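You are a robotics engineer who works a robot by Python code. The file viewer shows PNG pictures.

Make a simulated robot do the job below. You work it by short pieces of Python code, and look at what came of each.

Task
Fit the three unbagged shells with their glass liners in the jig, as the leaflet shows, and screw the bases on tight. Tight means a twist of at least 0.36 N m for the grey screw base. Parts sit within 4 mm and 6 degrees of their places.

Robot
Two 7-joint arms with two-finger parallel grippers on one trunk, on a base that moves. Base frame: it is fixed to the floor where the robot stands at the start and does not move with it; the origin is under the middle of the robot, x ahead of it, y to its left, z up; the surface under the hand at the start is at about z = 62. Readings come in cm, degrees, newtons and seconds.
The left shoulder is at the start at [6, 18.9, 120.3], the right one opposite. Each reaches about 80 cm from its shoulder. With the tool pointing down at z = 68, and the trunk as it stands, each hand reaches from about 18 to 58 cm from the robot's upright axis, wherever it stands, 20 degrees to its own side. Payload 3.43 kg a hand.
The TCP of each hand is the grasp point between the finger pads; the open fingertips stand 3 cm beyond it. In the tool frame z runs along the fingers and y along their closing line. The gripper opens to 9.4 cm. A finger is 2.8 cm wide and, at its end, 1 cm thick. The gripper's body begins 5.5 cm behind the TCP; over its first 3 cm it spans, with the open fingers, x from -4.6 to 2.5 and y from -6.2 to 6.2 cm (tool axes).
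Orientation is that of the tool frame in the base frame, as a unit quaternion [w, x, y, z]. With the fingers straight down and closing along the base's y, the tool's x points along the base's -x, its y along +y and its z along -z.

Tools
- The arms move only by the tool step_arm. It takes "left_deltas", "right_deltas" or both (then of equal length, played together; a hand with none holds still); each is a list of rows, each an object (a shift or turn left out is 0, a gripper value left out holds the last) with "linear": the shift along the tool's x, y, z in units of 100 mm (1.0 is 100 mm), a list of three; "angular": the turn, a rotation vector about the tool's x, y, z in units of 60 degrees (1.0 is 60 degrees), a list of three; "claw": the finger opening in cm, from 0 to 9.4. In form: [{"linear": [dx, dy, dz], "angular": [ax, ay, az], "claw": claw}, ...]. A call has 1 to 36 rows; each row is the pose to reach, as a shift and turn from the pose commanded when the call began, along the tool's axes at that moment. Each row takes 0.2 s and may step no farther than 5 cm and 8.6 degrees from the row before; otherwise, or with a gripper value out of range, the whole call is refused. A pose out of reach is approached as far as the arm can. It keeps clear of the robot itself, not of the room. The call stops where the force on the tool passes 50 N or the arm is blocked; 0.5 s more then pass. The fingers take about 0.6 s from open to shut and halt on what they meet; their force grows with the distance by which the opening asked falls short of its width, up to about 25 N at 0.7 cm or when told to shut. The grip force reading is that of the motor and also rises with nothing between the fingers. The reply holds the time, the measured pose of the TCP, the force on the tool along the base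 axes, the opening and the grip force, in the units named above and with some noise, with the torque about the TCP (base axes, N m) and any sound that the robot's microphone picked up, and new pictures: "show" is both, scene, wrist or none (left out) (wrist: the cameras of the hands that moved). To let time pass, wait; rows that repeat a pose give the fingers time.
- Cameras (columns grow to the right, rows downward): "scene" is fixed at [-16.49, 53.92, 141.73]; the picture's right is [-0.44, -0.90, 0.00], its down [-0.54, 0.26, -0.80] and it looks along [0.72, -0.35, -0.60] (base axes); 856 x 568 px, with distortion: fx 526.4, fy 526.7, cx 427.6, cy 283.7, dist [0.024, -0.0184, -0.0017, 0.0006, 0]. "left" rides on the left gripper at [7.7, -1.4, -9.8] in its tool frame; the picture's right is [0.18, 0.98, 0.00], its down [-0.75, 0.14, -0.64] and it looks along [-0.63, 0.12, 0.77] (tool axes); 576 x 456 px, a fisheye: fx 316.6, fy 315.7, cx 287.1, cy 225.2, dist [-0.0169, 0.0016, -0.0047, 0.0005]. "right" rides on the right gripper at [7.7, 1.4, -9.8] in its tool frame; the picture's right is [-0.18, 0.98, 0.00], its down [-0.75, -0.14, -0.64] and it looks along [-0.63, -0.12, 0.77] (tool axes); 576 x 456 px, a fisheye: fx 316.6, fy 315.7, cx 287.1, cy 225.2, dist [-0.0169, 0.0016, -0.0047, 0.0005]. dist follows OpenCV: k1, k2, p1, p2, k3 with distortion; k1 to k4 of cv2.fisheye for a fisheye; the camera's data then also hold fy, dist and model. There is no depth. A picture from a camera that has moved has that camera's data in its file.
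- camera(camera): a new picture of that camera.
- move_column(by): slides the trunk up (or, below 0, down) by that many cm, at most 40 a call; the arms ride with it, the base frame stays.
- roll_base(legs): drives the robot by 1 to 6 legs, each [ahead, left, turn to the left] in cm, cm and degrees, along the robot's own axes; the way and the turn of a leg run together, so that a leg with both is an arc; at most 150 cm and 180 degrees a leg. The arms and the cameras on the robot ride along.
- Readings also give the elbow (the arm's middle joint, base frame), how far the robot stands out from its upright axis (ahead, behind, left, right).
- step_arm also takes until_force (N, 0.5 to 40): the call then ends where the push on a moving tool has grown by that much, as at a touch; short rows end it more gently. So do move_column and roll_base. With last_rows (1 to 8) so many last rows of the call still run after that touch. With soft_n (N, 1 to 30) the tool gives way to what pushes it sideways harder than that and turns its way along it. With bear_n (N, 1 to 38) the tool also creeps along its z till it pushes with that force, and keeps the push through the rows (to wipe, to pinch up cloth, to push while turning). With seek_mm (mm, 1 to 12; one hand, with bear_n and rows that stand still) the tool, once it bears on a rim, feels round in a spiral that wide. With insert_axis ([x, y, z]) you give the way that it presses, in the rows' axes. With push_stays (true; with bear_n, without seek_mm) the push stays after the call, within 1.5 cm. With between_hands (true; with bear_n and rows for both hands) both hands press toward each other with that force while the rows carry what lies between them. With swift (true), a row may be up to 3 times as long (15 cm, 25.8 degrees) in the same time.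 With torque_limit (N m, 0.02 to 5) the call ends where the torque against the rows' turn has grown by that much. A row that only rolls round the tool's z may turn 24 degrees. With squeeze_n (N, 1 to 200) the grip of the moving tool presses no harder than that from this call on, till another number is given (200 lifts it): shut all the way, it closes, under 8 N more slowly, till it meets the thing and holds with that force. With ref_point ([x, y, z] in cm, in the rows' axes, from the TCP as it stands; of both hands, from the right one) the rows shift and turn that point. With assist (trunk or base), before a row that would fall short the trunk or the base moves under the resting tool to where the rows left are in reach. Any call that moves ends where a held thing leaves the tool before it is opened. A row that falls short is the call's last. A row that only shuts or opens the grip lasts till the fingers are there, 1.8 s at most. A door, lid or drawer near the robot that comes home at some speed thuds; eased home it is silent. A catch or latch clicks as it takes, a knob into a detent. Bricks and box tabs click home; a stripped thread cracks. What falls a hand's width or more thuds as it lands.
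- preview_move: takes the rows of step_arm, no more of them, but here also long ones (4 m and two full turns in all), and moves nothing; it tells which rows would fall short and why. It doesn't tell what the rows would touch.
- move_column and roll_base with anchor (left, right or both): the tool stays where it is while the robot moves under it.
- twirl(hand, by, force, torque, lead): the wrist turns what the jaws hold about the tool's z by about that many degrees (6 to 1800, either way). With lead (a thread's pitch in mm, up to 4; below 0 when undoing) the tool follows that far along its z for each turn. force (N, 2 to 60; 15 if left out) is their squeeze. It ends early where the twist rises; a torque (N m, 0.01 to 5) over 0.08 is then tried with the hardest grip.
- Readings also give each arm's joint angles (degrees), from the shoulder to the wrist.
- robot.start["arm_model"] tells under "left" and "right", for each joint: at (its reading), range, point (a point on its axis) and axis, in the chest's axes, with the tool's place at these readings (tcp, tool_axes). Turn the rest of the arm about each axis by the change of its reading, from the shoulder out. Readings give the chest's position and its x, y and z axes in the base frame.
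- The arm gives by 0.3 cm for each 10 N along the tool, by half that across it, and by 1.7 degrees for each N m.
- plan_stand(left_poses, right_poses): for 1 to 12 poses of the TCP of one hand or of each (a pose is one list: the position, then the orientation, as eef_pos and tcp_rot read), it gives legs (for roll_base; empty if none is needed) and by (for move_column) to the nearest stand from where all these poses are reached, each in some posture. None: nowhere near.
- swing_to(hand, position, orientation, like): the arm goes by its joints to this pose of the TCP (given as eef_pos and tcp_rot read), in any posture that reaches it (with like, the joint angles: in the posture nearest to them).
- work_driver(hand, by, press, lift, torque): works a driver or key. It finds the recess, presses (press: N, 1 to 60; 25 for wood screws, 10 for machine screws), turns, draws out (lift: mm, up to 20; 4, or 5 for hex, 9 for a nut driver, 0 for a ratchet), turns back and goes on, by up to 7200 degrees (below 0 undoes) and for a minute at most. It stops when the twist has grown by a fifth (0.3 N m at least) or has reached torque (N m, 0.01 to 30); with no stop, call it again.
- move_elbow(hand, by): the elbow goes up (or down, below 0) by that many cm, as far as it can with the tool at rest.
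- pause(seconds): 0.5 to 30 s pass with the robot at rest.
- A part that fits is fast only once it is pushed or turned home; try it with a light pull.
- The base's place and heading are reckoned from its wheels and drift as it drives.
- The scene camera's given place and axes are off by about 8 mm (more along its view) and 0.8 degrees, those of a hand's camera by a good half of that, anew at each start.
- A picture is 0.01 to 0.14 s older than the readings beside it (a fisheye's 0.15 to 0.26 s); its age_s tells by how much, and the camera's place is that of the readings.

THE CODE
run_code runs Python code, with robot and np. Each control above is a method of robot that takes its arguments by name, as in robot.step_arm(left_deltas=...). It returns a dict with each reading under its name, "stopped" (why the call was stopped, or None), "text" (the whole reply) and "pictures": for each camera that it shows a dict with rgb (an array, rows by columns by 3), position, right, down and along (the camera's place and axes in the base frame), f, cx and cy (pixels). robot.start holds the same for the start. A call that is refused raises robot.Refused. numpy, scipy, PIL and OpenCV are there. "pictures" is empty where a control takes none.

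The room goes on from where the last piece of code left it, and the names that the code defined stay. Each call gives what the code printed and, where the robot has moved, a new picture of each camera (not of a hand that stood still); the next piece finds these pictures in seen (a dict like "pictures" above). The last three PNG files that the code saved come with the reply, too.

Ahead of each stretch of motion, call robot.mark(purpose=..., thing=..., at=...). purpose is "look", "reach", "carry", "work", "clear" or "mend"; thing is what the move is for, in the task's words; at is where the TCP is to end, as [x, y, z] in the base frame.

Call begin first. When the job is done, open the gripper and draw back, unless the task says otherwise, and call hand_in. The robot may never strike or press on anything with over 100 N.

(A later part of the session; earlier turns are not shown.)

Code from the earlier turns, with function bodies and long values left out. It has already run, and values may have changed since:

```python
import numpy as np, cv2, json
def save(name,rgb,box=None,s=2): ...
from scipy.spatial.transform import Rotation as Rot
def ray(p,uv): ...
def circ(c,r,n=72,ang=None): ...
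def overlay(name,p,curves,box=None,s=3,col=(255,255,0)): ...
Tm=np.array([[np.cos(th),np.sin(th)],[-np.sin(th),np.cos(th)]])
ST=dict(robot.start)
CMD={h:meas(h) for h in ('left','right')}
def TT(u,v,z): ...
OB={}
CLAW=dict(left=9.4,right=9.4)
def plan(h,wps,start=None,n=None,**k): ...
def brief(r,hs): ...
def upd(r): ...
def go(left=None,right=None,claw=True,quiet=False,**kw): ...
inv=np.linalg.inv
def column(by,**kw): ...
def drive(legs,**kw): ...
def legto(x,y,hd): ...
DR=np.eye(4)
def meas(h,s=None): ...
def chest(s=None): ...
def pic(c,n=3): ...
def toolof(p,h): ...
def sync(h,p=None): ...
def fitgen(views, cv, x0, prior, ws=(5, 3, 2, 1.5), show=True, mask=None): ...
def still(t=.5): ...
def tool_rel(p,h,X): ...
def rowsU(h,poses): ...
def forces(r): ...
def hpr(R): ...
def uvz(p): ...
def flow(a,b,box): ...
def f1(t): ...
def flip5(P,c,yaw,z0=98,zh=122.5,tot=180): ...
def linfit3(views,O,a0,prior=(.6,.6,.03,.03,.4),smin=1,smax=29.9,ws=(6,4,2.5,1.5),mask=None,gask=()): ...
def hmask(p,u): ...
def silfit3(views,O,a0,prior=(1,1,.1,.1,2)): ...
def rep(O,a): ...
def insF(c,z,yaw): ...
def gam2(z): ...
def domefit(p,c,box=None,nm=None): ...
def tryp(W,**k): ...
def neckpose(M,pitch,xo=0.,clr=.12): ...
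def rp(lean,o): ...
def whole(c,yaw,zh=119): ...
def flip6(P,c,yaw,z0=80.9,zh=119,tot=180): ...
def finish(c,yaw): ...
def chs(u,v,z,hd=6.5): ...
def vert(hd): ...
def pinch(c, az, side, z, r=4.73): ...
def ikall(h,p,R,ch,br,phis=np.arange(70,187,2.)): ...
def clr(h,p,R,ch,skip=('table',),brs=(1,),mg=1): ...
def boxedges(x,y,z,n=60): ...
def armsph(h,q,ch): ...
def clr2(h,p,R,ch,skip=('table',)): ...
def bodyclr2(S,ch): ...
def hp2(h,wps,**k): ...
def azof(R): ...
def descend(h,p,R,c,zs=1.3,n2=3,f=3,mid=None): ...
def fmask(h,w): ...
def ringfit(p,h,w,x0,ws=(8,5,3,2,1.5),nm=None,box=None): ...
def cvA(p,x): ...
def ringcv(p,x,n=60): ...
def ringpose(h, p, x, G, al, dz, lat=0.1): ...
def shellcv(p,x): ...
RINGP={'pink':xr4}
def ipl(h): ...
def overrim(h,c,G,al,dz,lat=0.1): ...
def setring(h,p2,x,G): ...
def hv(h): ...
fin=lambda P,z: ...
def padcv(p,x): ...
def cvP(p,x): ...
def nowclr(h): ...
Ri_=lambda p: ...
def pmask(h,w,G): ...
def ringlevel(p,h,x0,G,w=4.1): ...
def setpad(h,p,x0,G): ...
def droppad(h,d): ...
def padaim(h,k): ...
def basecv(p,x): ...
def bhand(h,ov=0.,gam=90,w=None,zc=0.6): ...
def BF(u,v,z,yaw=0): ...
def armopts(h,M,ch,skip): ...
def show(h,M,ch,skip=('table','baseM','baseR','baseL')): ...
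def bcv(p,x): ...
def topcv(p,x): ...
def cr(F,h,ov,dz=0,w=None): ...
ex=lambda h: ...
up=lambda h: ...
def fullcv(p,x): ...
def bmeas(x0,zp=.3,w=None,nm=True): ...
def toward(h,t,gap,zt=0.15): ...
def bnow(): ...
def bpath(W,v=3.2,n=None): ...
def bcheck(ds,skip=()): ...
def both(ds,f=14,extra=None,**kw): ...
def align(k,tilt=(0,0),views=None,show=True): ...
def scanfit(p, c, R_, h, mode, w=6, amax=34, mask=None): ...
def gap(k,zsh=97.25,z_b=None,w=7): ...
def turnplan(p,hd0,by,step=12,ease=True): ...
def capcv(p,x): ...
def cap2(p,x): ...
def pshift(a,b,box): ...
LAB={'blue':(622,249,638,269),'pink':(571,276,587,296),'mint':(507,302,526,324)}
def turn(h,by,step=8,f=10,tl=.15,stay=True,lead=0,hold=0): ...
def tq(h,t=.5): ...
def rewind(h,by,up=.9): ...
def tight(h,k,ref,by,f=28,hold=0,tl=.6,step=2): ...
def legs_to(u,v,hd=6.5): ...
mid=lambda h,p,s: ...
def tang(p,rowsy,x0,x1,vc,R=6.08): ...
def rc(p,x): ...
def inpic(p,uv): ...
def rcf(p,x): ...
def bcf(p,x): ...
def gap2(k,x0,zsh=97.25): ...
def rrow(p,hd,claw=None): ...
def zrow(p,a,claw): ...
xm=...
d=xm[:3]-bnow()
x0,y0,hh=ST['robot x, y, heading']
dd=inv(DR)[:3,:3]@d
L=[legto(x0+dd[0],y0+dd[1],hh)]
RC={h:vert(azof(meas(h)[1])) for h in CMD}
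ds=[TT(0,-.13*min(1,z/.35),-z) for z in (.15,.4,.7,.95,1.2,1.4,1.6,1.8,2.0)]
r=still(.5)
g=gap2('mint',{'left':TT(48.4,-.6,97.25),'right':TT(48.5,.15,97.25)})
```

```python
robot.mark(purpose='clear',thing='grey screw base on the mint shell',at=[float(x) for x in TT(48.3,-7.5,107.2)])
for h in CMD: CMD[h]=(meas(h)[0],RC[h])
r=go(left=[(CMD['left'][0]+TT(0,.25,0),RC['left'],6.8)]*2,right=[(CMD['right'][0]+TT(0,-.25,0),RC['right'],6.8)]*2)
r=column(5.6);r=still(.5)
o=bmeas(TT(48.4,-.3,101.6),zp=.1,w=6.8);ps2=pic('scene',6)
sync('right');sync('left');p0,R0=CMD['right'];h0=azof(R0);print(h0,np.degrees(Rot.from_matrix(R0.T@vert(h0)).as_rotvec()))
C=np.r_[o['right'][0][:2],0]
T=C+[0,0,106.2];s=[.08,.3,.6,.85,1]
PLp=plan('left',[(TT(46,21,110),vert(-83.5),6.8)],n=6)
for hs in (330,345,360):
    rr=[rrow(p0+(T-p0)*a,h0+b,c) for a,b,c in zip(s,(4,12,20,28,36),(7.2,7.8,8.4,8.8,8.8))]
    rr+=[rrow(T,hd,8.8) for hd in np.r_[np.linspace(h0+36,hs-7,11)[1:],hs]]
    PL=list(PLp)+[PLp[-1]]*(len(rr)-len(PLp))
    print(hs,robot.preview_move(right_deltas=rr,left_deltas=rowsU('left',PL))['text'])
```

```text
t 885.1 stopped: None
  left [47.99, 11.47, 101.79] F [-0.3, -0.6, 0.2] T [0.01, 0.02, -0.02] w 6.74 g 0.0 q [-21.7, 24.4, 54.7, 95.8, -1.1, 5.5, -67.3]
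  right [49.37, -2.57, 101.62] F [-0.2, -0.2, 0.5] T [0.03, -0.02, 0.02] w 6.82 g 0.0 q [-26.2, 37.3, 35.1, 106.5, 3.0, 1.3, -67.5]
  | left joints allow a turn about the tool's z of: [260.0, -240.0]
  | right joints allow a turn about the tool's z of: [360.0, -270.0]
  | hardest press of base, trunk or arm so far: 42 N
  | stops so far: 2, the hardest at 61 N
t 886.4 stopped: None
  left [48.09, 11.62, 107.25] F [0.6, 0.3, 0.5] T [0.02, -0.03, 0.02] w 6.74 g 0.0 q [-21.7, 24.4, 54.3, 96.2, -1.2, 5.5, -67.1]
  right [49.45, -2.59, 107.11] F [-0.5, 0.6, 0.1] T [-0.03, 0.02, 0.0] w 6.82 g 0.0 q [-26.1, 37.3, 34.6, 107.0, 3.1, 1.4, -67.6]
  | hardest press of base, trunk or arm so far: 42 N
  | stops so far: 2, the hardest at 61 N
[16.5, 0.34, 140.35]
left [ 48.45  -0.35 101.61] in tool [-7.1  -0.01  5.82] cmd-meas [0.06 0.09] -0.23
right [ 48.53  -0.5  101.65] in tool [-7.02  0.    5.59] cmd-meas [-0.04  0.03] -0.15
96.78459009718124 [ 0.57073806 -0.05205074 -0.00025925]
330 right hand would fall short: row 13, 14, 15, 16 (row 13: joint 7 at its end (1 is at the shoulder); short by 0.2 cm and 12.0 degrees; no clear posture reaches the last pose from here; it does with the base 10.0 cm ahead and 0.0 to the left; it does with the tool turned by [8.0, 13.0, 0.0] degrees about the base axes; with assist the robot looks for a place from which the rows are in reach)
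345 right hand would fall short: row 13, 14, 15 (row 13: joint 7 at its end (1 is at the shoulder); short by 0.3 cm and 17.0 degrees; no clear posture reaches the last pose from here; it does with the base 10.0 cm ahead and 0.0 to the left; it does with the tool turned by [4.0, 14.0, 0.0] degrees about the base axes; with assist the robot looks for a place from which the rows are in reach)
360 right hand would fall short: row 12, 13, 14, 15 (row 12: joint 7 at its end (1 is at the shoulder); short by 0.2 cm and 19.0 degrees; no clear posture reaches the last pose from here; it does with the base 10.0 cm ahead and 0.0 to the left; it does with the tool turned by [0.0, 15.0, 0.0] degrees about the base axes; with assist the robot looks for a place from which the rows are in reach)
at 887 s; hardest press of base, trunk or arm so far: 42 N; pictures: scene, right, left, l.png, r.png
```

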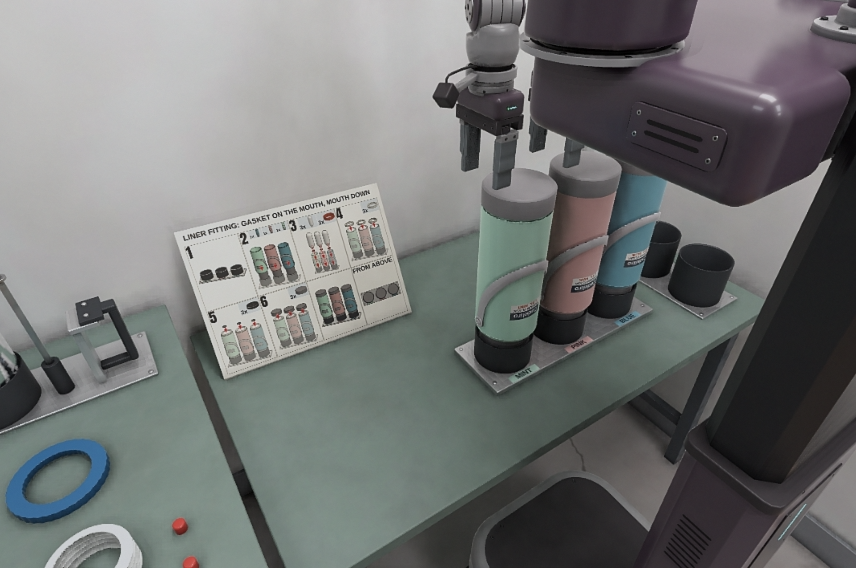

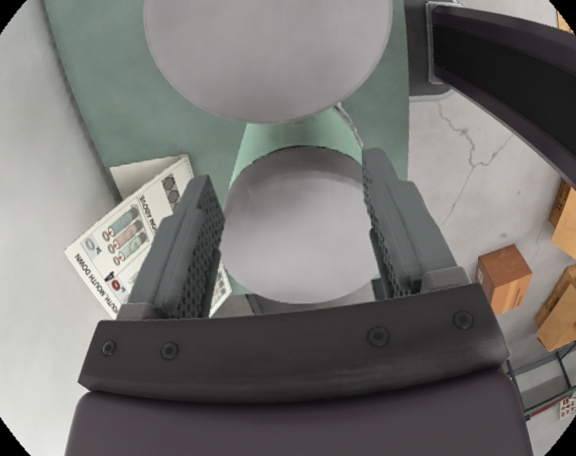

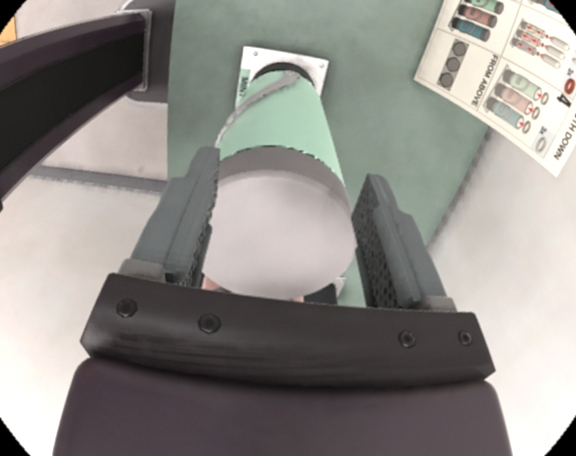

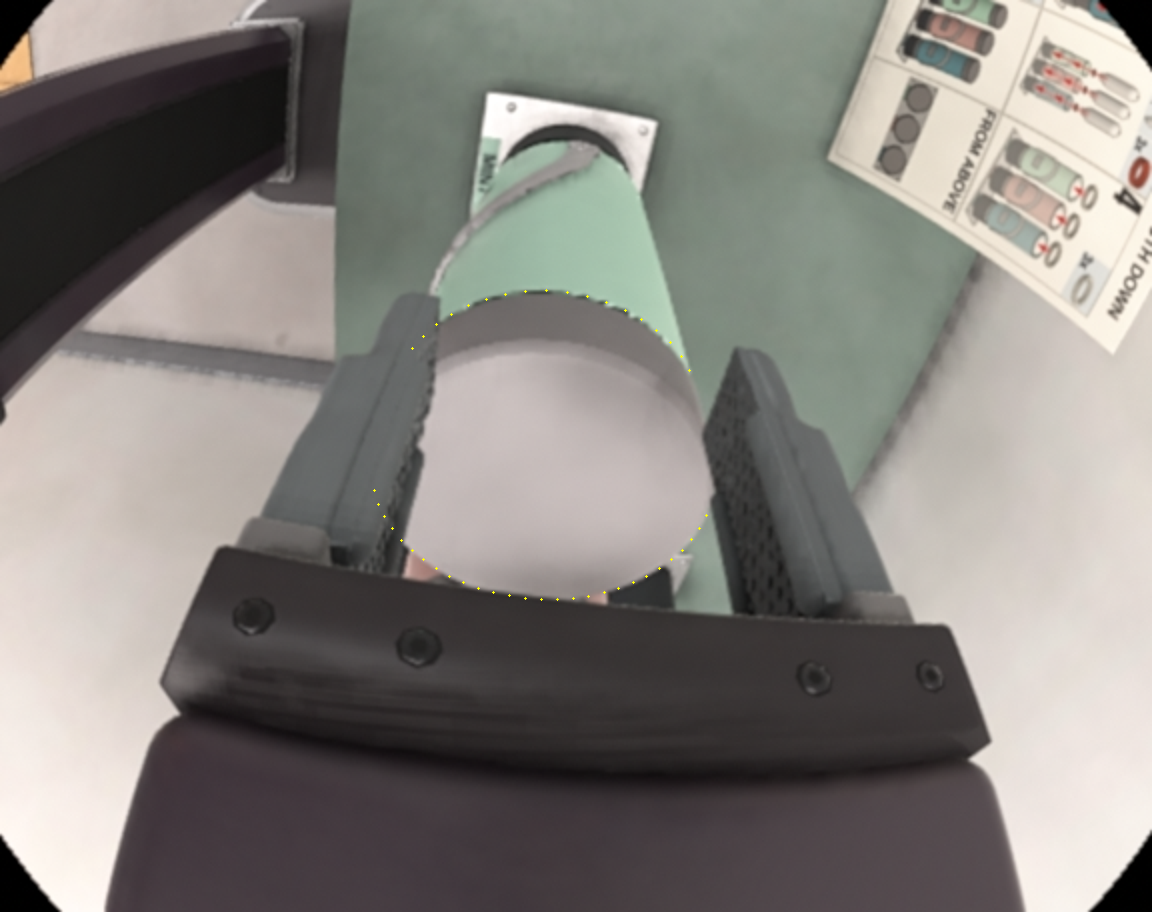

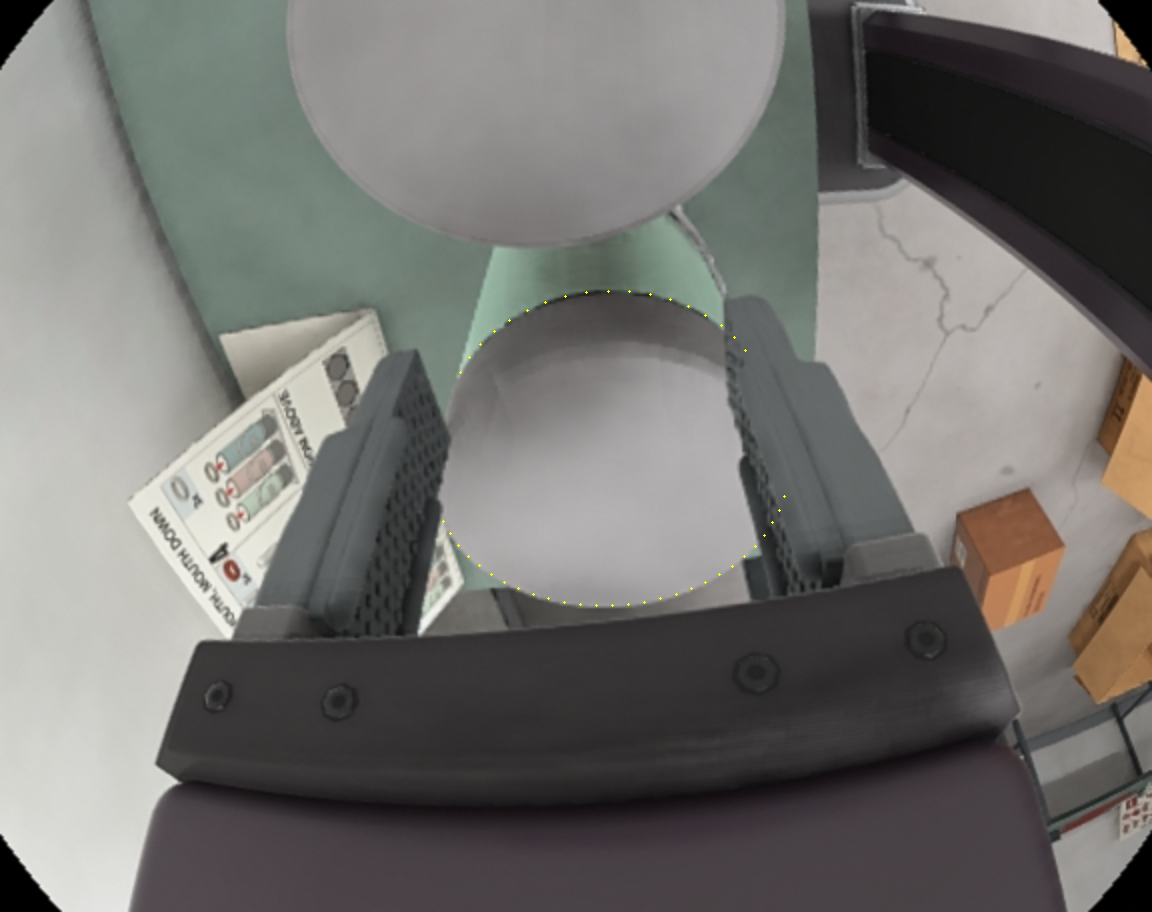

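```python
robot.mark(purpose='reach',thing='top of the grey screw base on the mint shell',at=[float(x) for x in C+[0,0,104.6]])
d=C-toolof(o['right'][2],'right')[:3,3];d[2]=0;x0,y0,hh=ST['robot x, y, heading'];dd=inv(DR)[:3,:3]@d
r=drive([legto(x0+dd[0],y0+dd[1],hh)]);r=still(.5)
p=pic('right',6);x=fitgen([p],cap2,C+[0,0,101.65],[1,1,.05],ws=(8,5,3,2,1.5),mask=fmask('right',6.8));t=tool_rel(p,'right',x);print(uvz(x),t)
sync('right');sync('left');p0,R0=CMD['right'];h0=azof(R0);e1=Rot.from_matrix(R0.T@vert(h0)).as_rotvec();print(h0,np.degrees(e1),uvz(p0),uvz(CMD['left'][0]))
T=p0+R0@np.array([t[0],t[1],0]);T[2]=106.0
R0=vert(h0)@Rot.from_rotvec(-e1*.8).as_matrix()
PLp=plan('left',[(TT(45,24,110),vert(-83.5),6.8)],n=5)
for hs in (335,345,355):
    rr=[rrow(p0+(T-p0)*.6,h0+6,7.4),rrow(T,h0+14,8)]+[rrow(T,hd,8.8) for hd in np.r_[np.linspace(h0+14,hs-8,12)[1:],hs]]
    PL=list(PLp)+[PLp[-1]]*(len(rr)-len(PLp))
    print(hs,robot.preview_move(right_deltas=rr,left_deltas=rowsU('left',PL))['text'])
```

```text
t 888.5 stopped: None
  left [47.12, 19.23, 107.44] F [0.1, -0.2, -0.1] T [-0.01, 0.03, -0.01] w 6.74 g 0.2 q [-21.7, 24.3, 54.3, 96.2, -1.1, 5.5, -67.3]
  right [48.45, 4.96, 107.18] F [-0.2, -0.8, 0.0] T [-0.02, 0.02, 0.0] w 6.82 g 0.0 q [-26.3, 37.3, 34.6, 107.1, 3.1, 1.3, -67.4]
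  | hardest press of base, trunk or arm so far: 42 N
  | stops so far: 2, the hardest at 61 N
[15.45, 7.21, 5.3] [15.6, 7.79, 140.16] [38.8, 25.6, 27.8, 27.2]
fit [ 48.28   4.86 101.67] cost 0.44 23
[ 48.52  -0.64 101.67] [ 0.19275643 -0.10605333  5.55437654]
96.86134834721607 [ 0.57034925 -0.05163009 -0.00025698] [ 48.3   -0.36 107.1 ] [ 48.43  13.9  107.59]
335 every row is in reach
345 every row is in reach
355 every row is in reach
at 889 s; hardest press of base, trunk or arm so far: 42 N; pictures: scene, right, left
```

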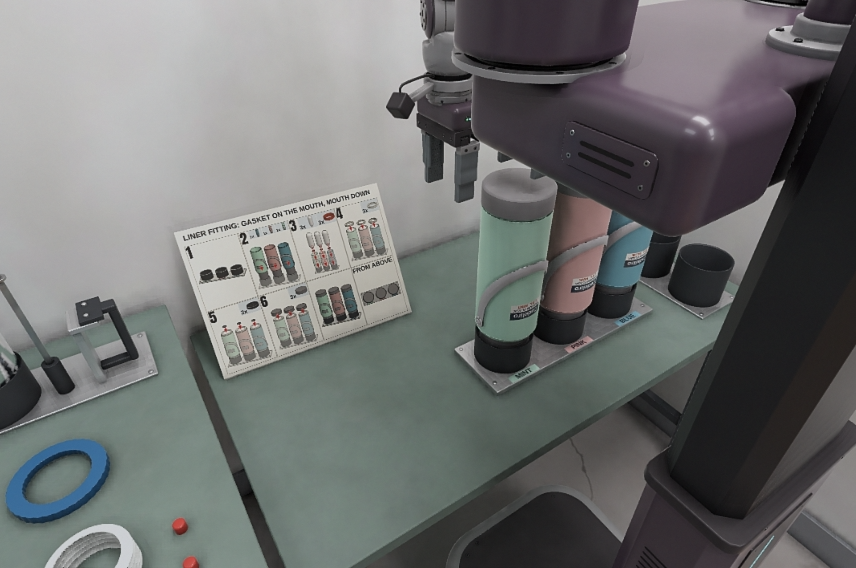

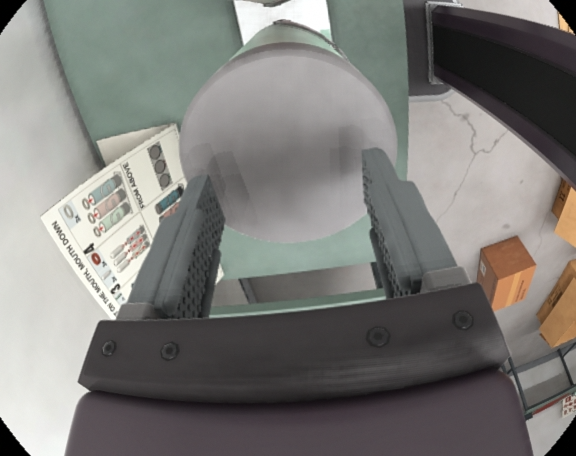

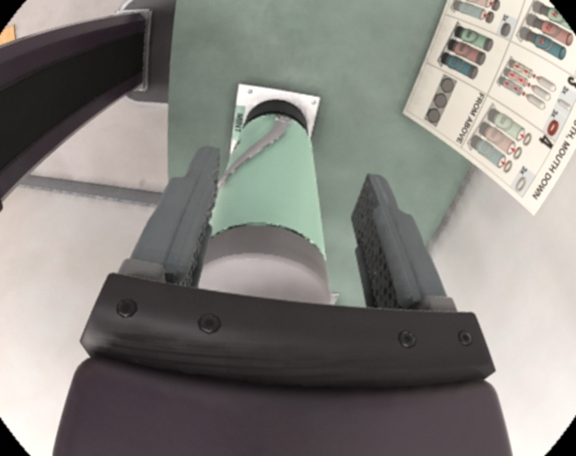

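```python
hs=335
PLp=plan('left',[(TT(45,24,110),vert(-83.5),9.0)],n=5)
rr=[rrow(p0+(T-p0)*.6,h0+6,7.4),rrow(T,h0+14,8)]+[rrow(T,hd,8.8) for hd in np.r_[np.linspace(h0+14,hs-8,11)[1:],hs]]
PL=list(PLp)+[PLp[-1]]*(len(rr)-len(PLp))
tx=robot.preview_move(right_deltas=rr,left_deltas=rowsU('left',PL))['text'];print(tx)
if 'every row' in tx:
    r=robot.step_arm(right_deltas=rr,left_deltas=rowsU('left',PL));upd(r);brief(r,('left','right'));CMD['left']=PL[-1][:2];CLAW['left']=9;CLAW['right']=8.8
    r=still(.5);sync('right');print(uvz(chest()[0]),uvz(meas('right')[0]),azof(meas('right')[1]),ST['right_tcp_rot'])
    p=pic('right',6);x=fitgen([p],cap2,C+[0,0,101.65],[1,1,.05],ws=(8,5,3,2,1.5),mask=fmask('right',8.8));t=tool_rel(p,'right',x);print(uvz(x),t);overlay('r.png',p,[cap2(p,x)[0]],s=2)
    print(robot.preview_move(right_deltas=[{'linear':[0,0,.14],'angular':[0,0,a/60]} for a in np.linspace(0,396,8)])['text'])
```

```text
every row is in reach
t 892.1 stopped: None
  left [42.84, 28.53, 109.67] F [0.3, -0.3, -0.7] T [-0.01, -0.01, 0.03] w 8.97 g 0.0 q [-0.8, 6.6, 64.4, 105.5, 2.1, 3.4, -90.8]
  right [48.64, 4.5, 106.1] F [-0.2, -0.5, -0.3] T [0.02, -0.01, -0.02] w 8.8 g 0.1 q [-25.8, 39.5, 31.1, 109.4, -129.6, 0.1, -173.7]
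  | left joints allow a turn about the tool's z of: [240.0, -360.0]
  | right joints allow a turn about the tool's z of: [360.0, -30.0]
  | hardest press of base, trunk or arm so far: 42 N
  | stops so far: 2, the hardest at 61 N
[ 15.92   5.8  139.42] [ 48.52  -0.41 106.  ] -24.82017991366882 [-0.002, 0.223, 0.975, -0.002]
fit [ 47.94   5.12 101.78] cost 0.61 46
[ 48.21  -0.34 101.78] [0.22939461 0.09224871 4.30858622]
every row is in reach
at 893 s; hardest press of base, trunk or arm so far: 42 N; pictures: scene, right, left, r.png
```

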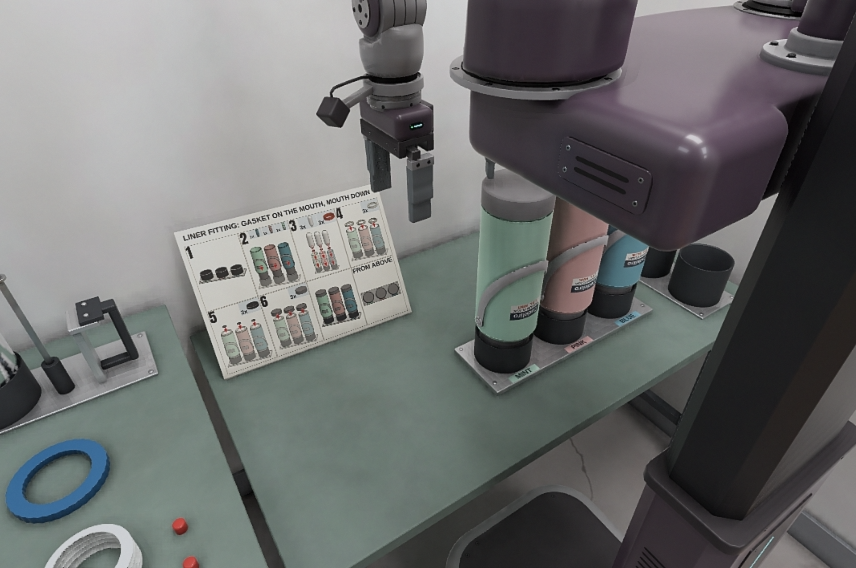

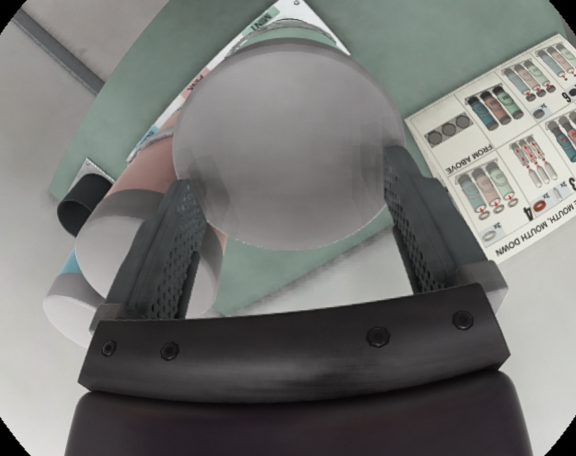

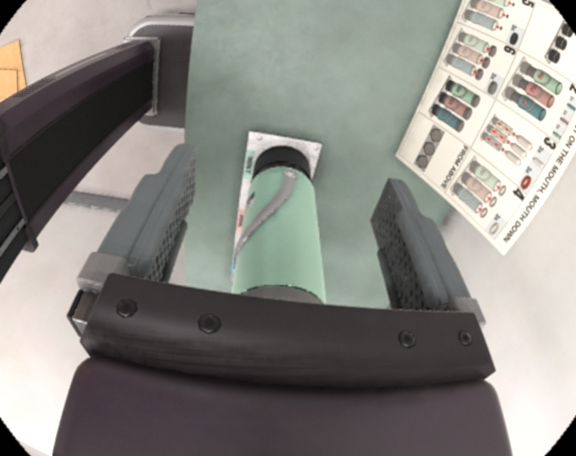

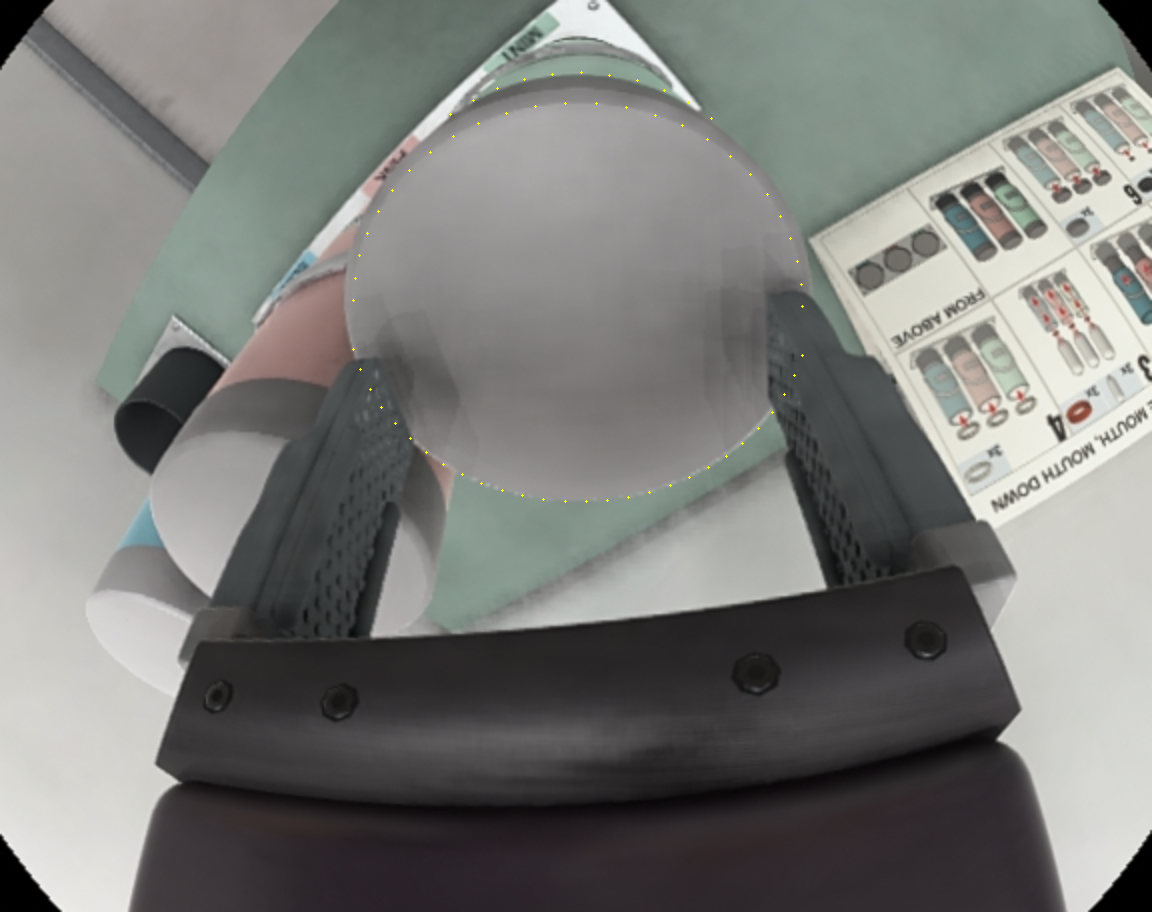

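```python
r=robot.step_arm(right_deltas=[{'linear':[.014*min(1,z/.8),.007*min(1,z/.8),z/10]} for z in (.4,.8,1.1,1.3,1.5,1.7,1.9)],until_force=3);upd(r);brief(r,['right']);sync('right')
p=pic('right',6);x=fitgen([p],cap2,C+[0,0,101.65],[1,1,.05],ws=(8,5,3,2,1.5),mask=fmask('right',8.8));t=tool_rel(p,'right',x);print(uvz(x),t)
ps2=pic('scene',6)
if r['stopped'] and np.hypot(t[0],t[1])<.3 and abs(r['right_eef_pos'][2]-104.6)<.3:
    robot.mark(purpose='work',thing='screw the grey base onto the mint shell',at=[float(x) for x in C+[0,0,104.1]])
    r=turn('right',240,step=10,f=10,tl=.15,hold=2);p=pic('scene',6);print(pshift(ps2,p,LAB['mint']),azof(meas('right')[1]),r['chest position'])
```

```text
t 894.5 stopped: stopped in row 7 (right hand): the force on the tool changed by as much as was asked; the commanded pose now lies on the row's line, as far along as the tool got
  right [48.58, 4.49, 104.57] F [-0.6, 0.2, -0.8] T [-0.02, 0.01, -0.01] w 8.8 g 0.0 q [-26.3, 39.1, 37.0, 104.0, -129.3, 0.1, -173.2]
  | right joints allow a turn about the tool's z of: [360.0, -30.0]
  | hardest press of base, trunk or arm so far: 42 N
  | stops so far: 2, the hardest at 61 N
  | stopped in row 7 (right hand): the force on the tool changed by as much as was asked; the commanded pose now lies on the row's line, as far along as the tool got
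fit [ 48.03   5.21 101.75] cost 0.54 41
[ 48.31  -0.26 101.75] [ 0.07910288 -0.02875133  2.98548936]
t 900.1 stopped: None
  right [48.49, 4.72, 104.42] F [-0.8, -1.7, 8.7] T [-0.05, 0.02, 0.06] w 8.8 g 0.1 q [-26.3, 38.7, 38.5, 102.8, -13.1, 0.0, -49.5]
  | right joints allow a turn about the tool's z of: [360.0, -270.0]
  | hardest press of base, trunk or arm so far: 42 N
  | stops so far: 2, the hardest at 61 N
turned 240.0
(array([-0.08,  0.07]), np.float32(0.01)) 95.0803898484322 [15.49, 7.36, 139.46]
at 900 s; hardest press of base, trunk or arm so far: 42 N; pictures: scene, right
```

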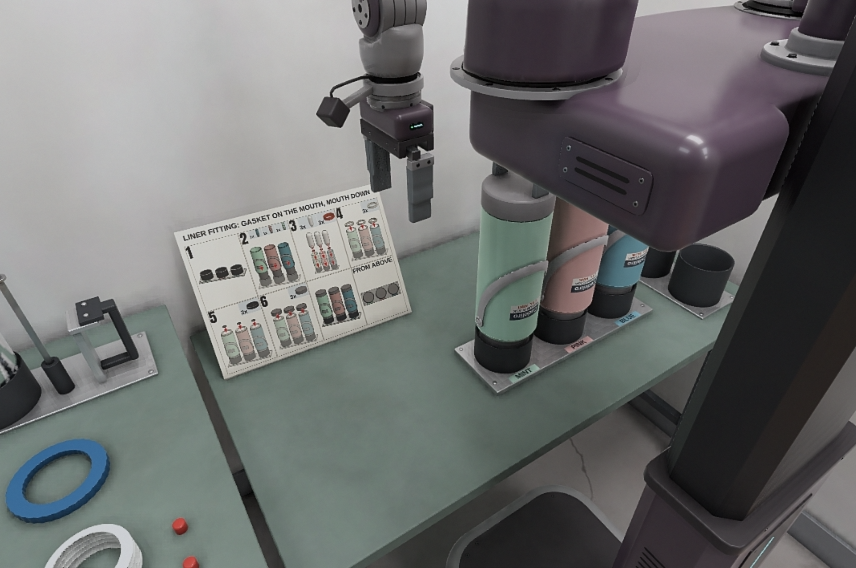

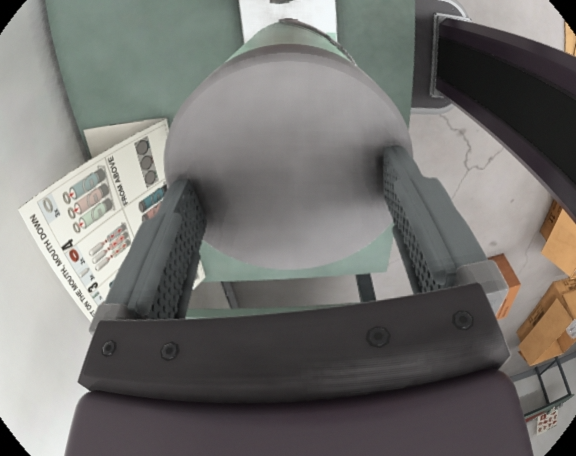

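```python
ang=np.r_[np.arange(12,277,12.),284,291,297,303,309,315,320];print(len(ang))
r=robot.step_arm(right_deltas=[{'angular':[0,0,float(a/60)]} for a in ang],bear_n=37,torque_limit=.38,push_stays=True);upd(r);brief(r,['right']);sync('right');p=pic('scene',6)
print(pshift(ps2,p,LAB['mint']),azof(meas('right')[1]),r['chest position'])
```

```text
30
t 906.5 stopped: None
  right [48.31, 4.54, 104.06] F [0.6, 0.8, 36.4] T [-0.1, 0.3, 0.14] w 8.8 g 0.0 q [-26.2, 38.5, 40.1, 101.3, 142.8, -0.1, 114.3]
  | right joints allow a turn about the tool's z of: [70.0, -360.0]
  | hardest press of base, trunk or arm so far: 42 N
  | stops so far: 2, the hardest at 61 N
(array([-0.24,  0.27]), np.float32(0.03)) 135.40645516335633 [15.33, 7.38, 139.4]
at 906 s; hardest press of base, trunk or arm so far: 42 N; pictures: scene, right
```

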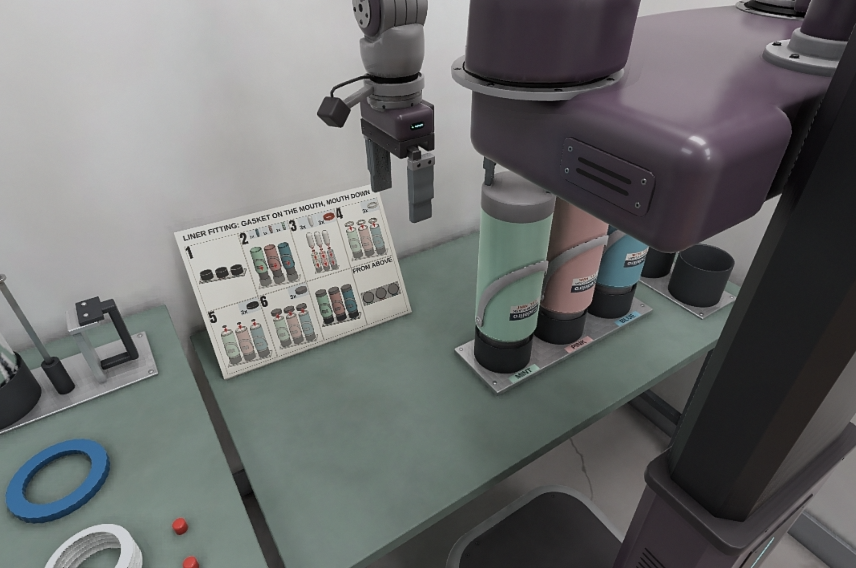

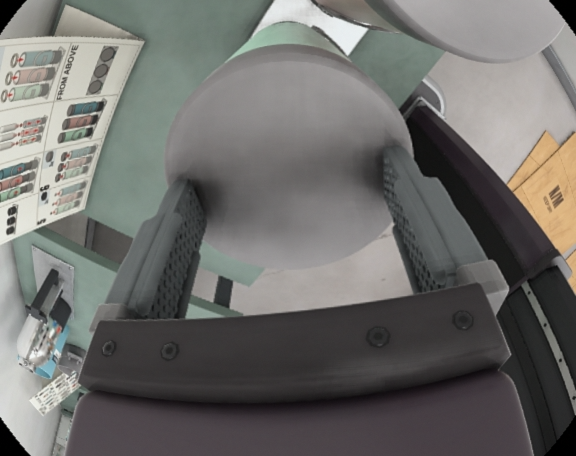

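```python
rr=[{'linear':[0,0,.023*min(1,(k+1)/3)],'angular':[0,0,a/60]} for k,a in enumerate(np.arange(4,49,4.))]
r=robot.step_arm(right_deltas=rr,torque_limit=.47);upd(r);sync('right');p=pic('scene',6)
print(r['stopped'],r['right_wrist_force'],r['right_torque'],round(azof(meas('right')[1]),1),r['right_eef_pos'],pshift(ps2,p,LAB['mint']),r['right_joint angles']);print([l for l in r['text'].split('\n') if not l.startswith(('left','right_','chest','trunk','robot','stands'))])
```

```text
stopped in row 10 (right hand): the torque grew by the amount asked; the commanded pose is now the measured one [-0.9, 0.9, 3.9] [0.08, 0.05, 0.05] 98.6 [48.53, 4.51, 104.1] (array([-0.82,  0.47]), np.float32(0.07)) [-26.3, 37.6, 40.9, 101.2, 161.2, -0.3, 132.7]
['clock: 910.8', "right joints allow a turn about the tool's z of: [40.0, -360.0]", 'hardest press of base, trunk or arm so far: 42 N', 'stops so far: 2, the hardest at 61 N', 'stopped in row 10 (right hand): the torque grew by the amount asked; the commanded pose is now the measured one']
at 911 s; hardest press of base, trunk or arm so far: 42 N; pictures: scene, right
```

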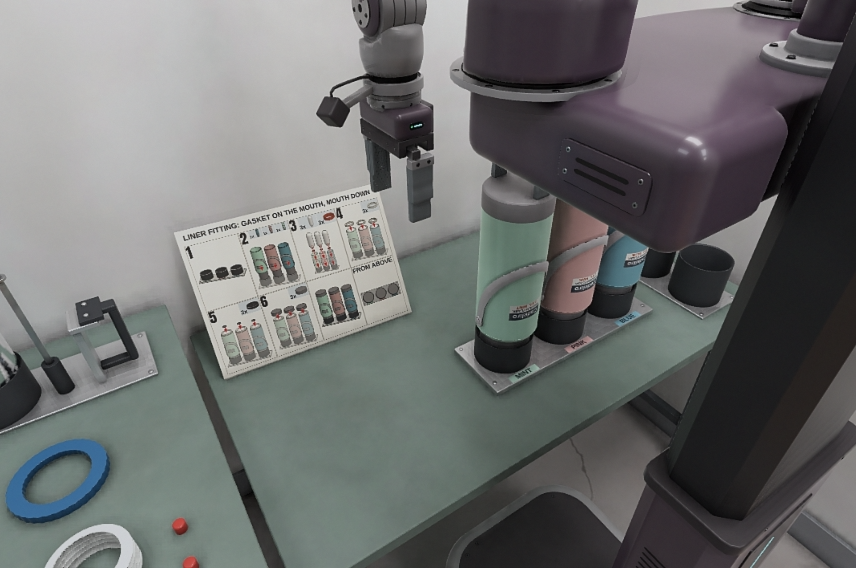

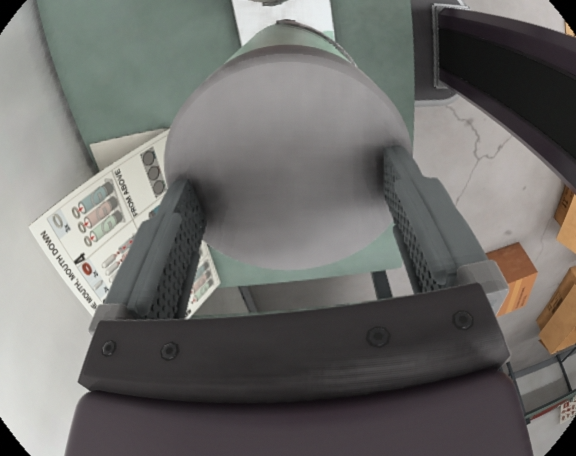

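```python
robot.mark(purpose='clear',thing='finished flasks in the jig',at=[float(x) for x in TT(30,-.4,112)])
rr=[{'linear':[0,0,-z/10],'claw':c} for z,c in ((1,8.8),(3.5,9.4),(6.5,9.4),(8,9.4))]
tx=robot.preview_move(right_deltas=rr)['text'];print(tx)
if 'every row' not in tx:
    rr=[{'linear':[0,0,-z/10],'angular':[0,0,-a/60],'claw':c} for z,a,c in ((1,0,8.8),(3,0,9.4),(4.5,0,9.4))];tx=robot.preview_move(right_deltas=rr)['text'];print(tx)
if 'every row' in tx:
    r=robot.step_arm(right_deltas=rr);upd(r);brief(r,['right']);sync('right');r=still(.5)
    p=pic('scene',8);save('s.png',p['rgb'],(430,150,700,410),5)
```

```text
right hand would fall short: row 4 (row 4: joint 5 at its end (1 is at the shoulder); short by 0.6 cm and 0.0 degrees; another posture of the arm reaches the last pose; with assist the robot looks for a place from which the rows are in reach)
every row is in reach
t 912.0 stopped: None
  right [48.59, 4.61, 108.36] F [0.1, 0.5, 0.9] T [0.01, 0.01, -0.02] w 9.4 g 0.0 q [-26.4, 40.3, 21.6, 117.6, 163.9, -0.5, 130.2]
  | right joints allow a turn about the tool's z of: [40.0, -360.0]
  | hardest press of base, trunk or arm so far: 42 N
  | stops so far: 2, the hardest at 61 N
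at 913 s; hardest press of base, trunk or arm so far: 42 N; pictures: scene, right, s.png
```

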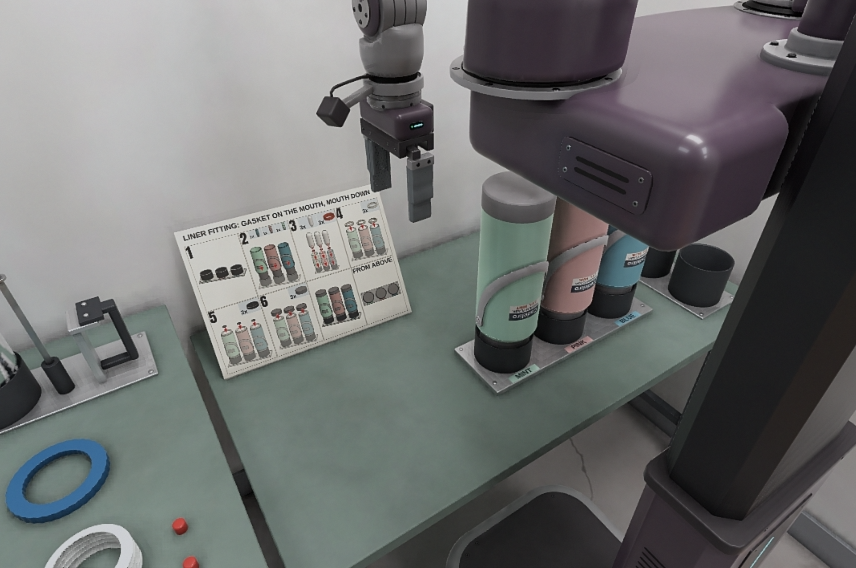

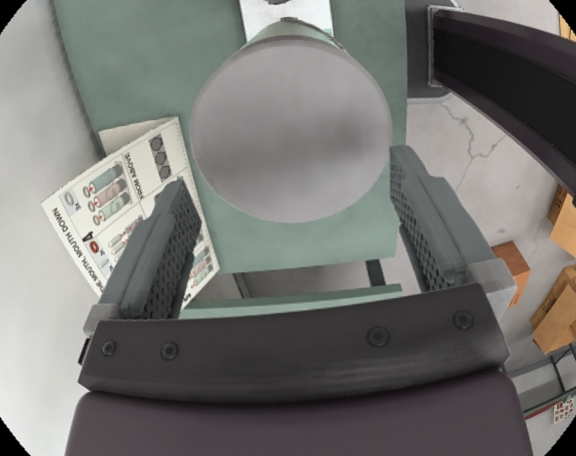

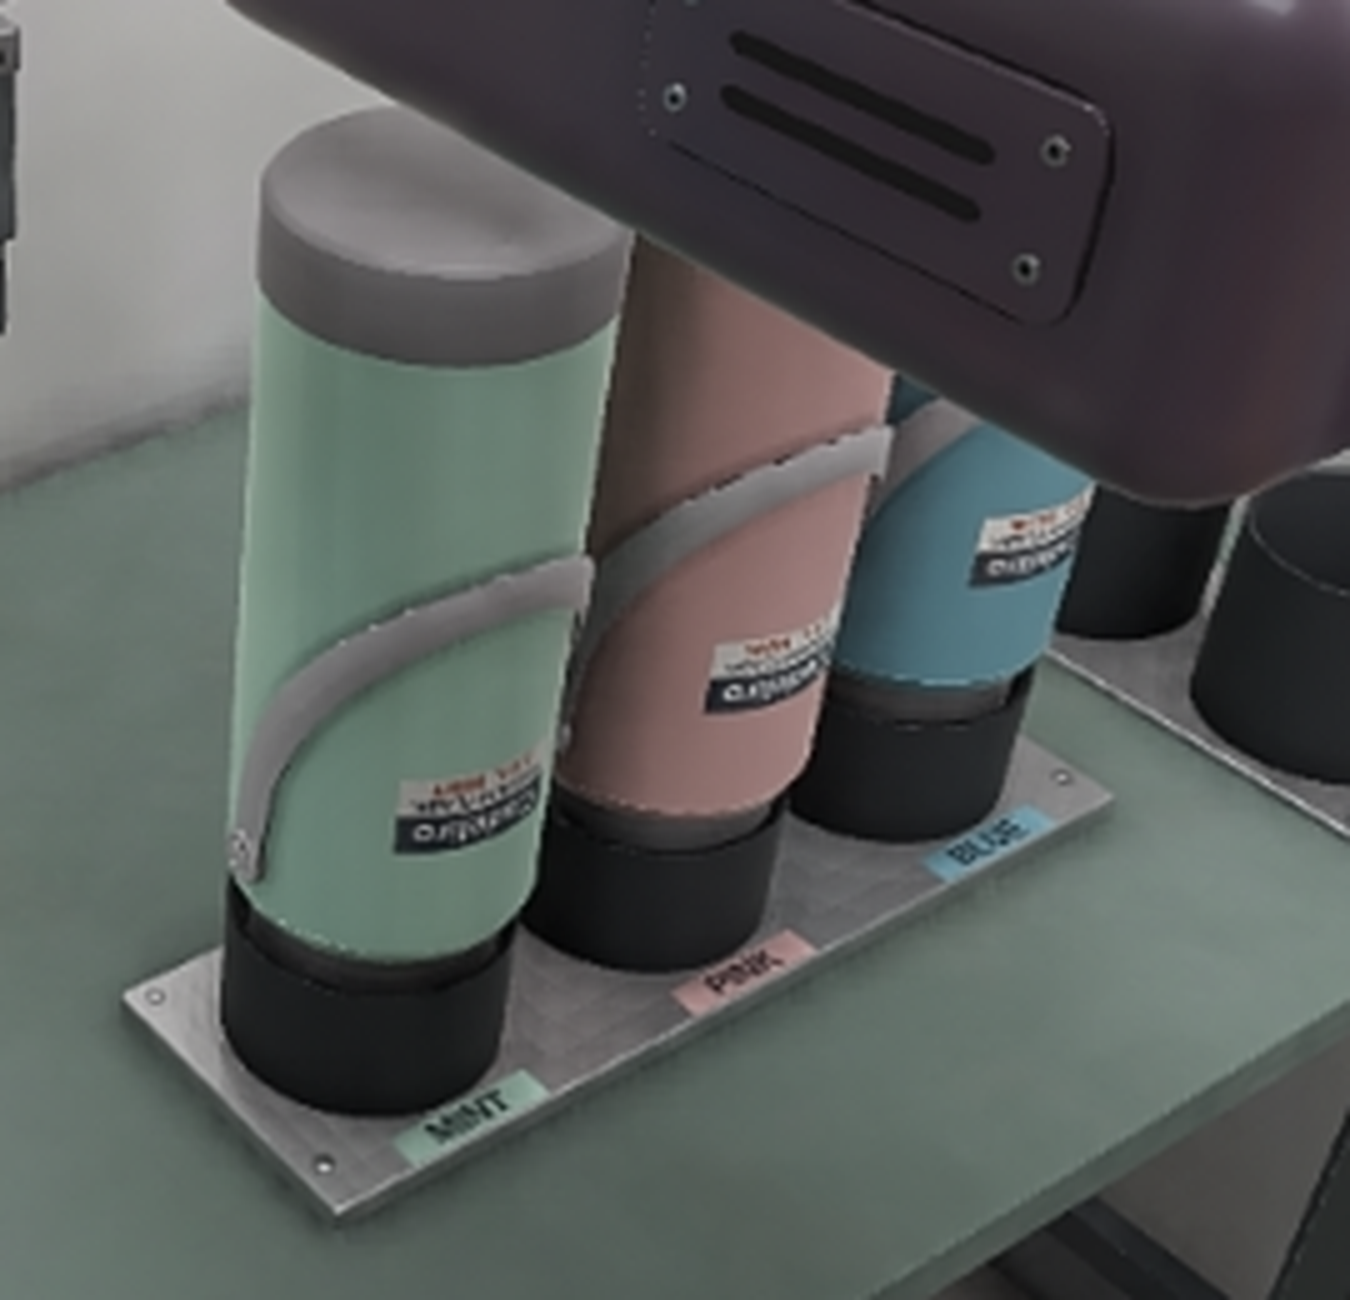

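```python
def azcyl(p,uv,c,R):
    d=ray(p,np.array(uv,float)).ravel();o=p['position'];a=d[:2]@d[:2];b=2*d[:2]@(o[:2]-c[:2]);cc=(o[:2]-c[:2])@(o[:2]-c[:2])-R*R;D=b*b-4*a*cc
    t=(-b-np.sqrt(max(D,0)))/(2*a);X=o+t*d;w=Tm@(X[:2]-c[:2]);return round(float(np.degrees(np.arctan2(w[1],-w[0]))),1),round(float(X[2]),1)
cups={k:np.array(OB[n][0][:2]) for k,n in (('mint','cupM'),('pink','cupP'),('blue','cupB'))}
for k,uv in (('mint',(508.6,316.3)),('pink',(570.9,288.7)),('blue',(624,263.8))): print(k,'label edge',azcyl(p,uv,cups[k],6.08))
print('mint pivot',azcyl(p,(477.2,319.6),cups['mint'],6.7))
cv=[]
for k,c in cups.items(): cv+=[circ(np.r_[c,70],5.66,60),circ(np.r_[c,72.1],6.08,60),circ(np.r_[c,97.65],6.08,60),circ(np.r_[c,101.1],5.9,60)]
overlay('s.png',p,cv,(430,150,700,410),5)
l=pic('left',6);save('l.png',l['rgb'],(190,110,350,310),6)
```

```text
mint label edge (37.7, 78.4)
pink label edge (35.0, 78.3)
blue label edge (35.8, 78.4)
mint pivot (93.1, 75.3)
at 913 s; hardest press of base, trunk or arm so far: 42 N; pictures: s.png, l.png
```

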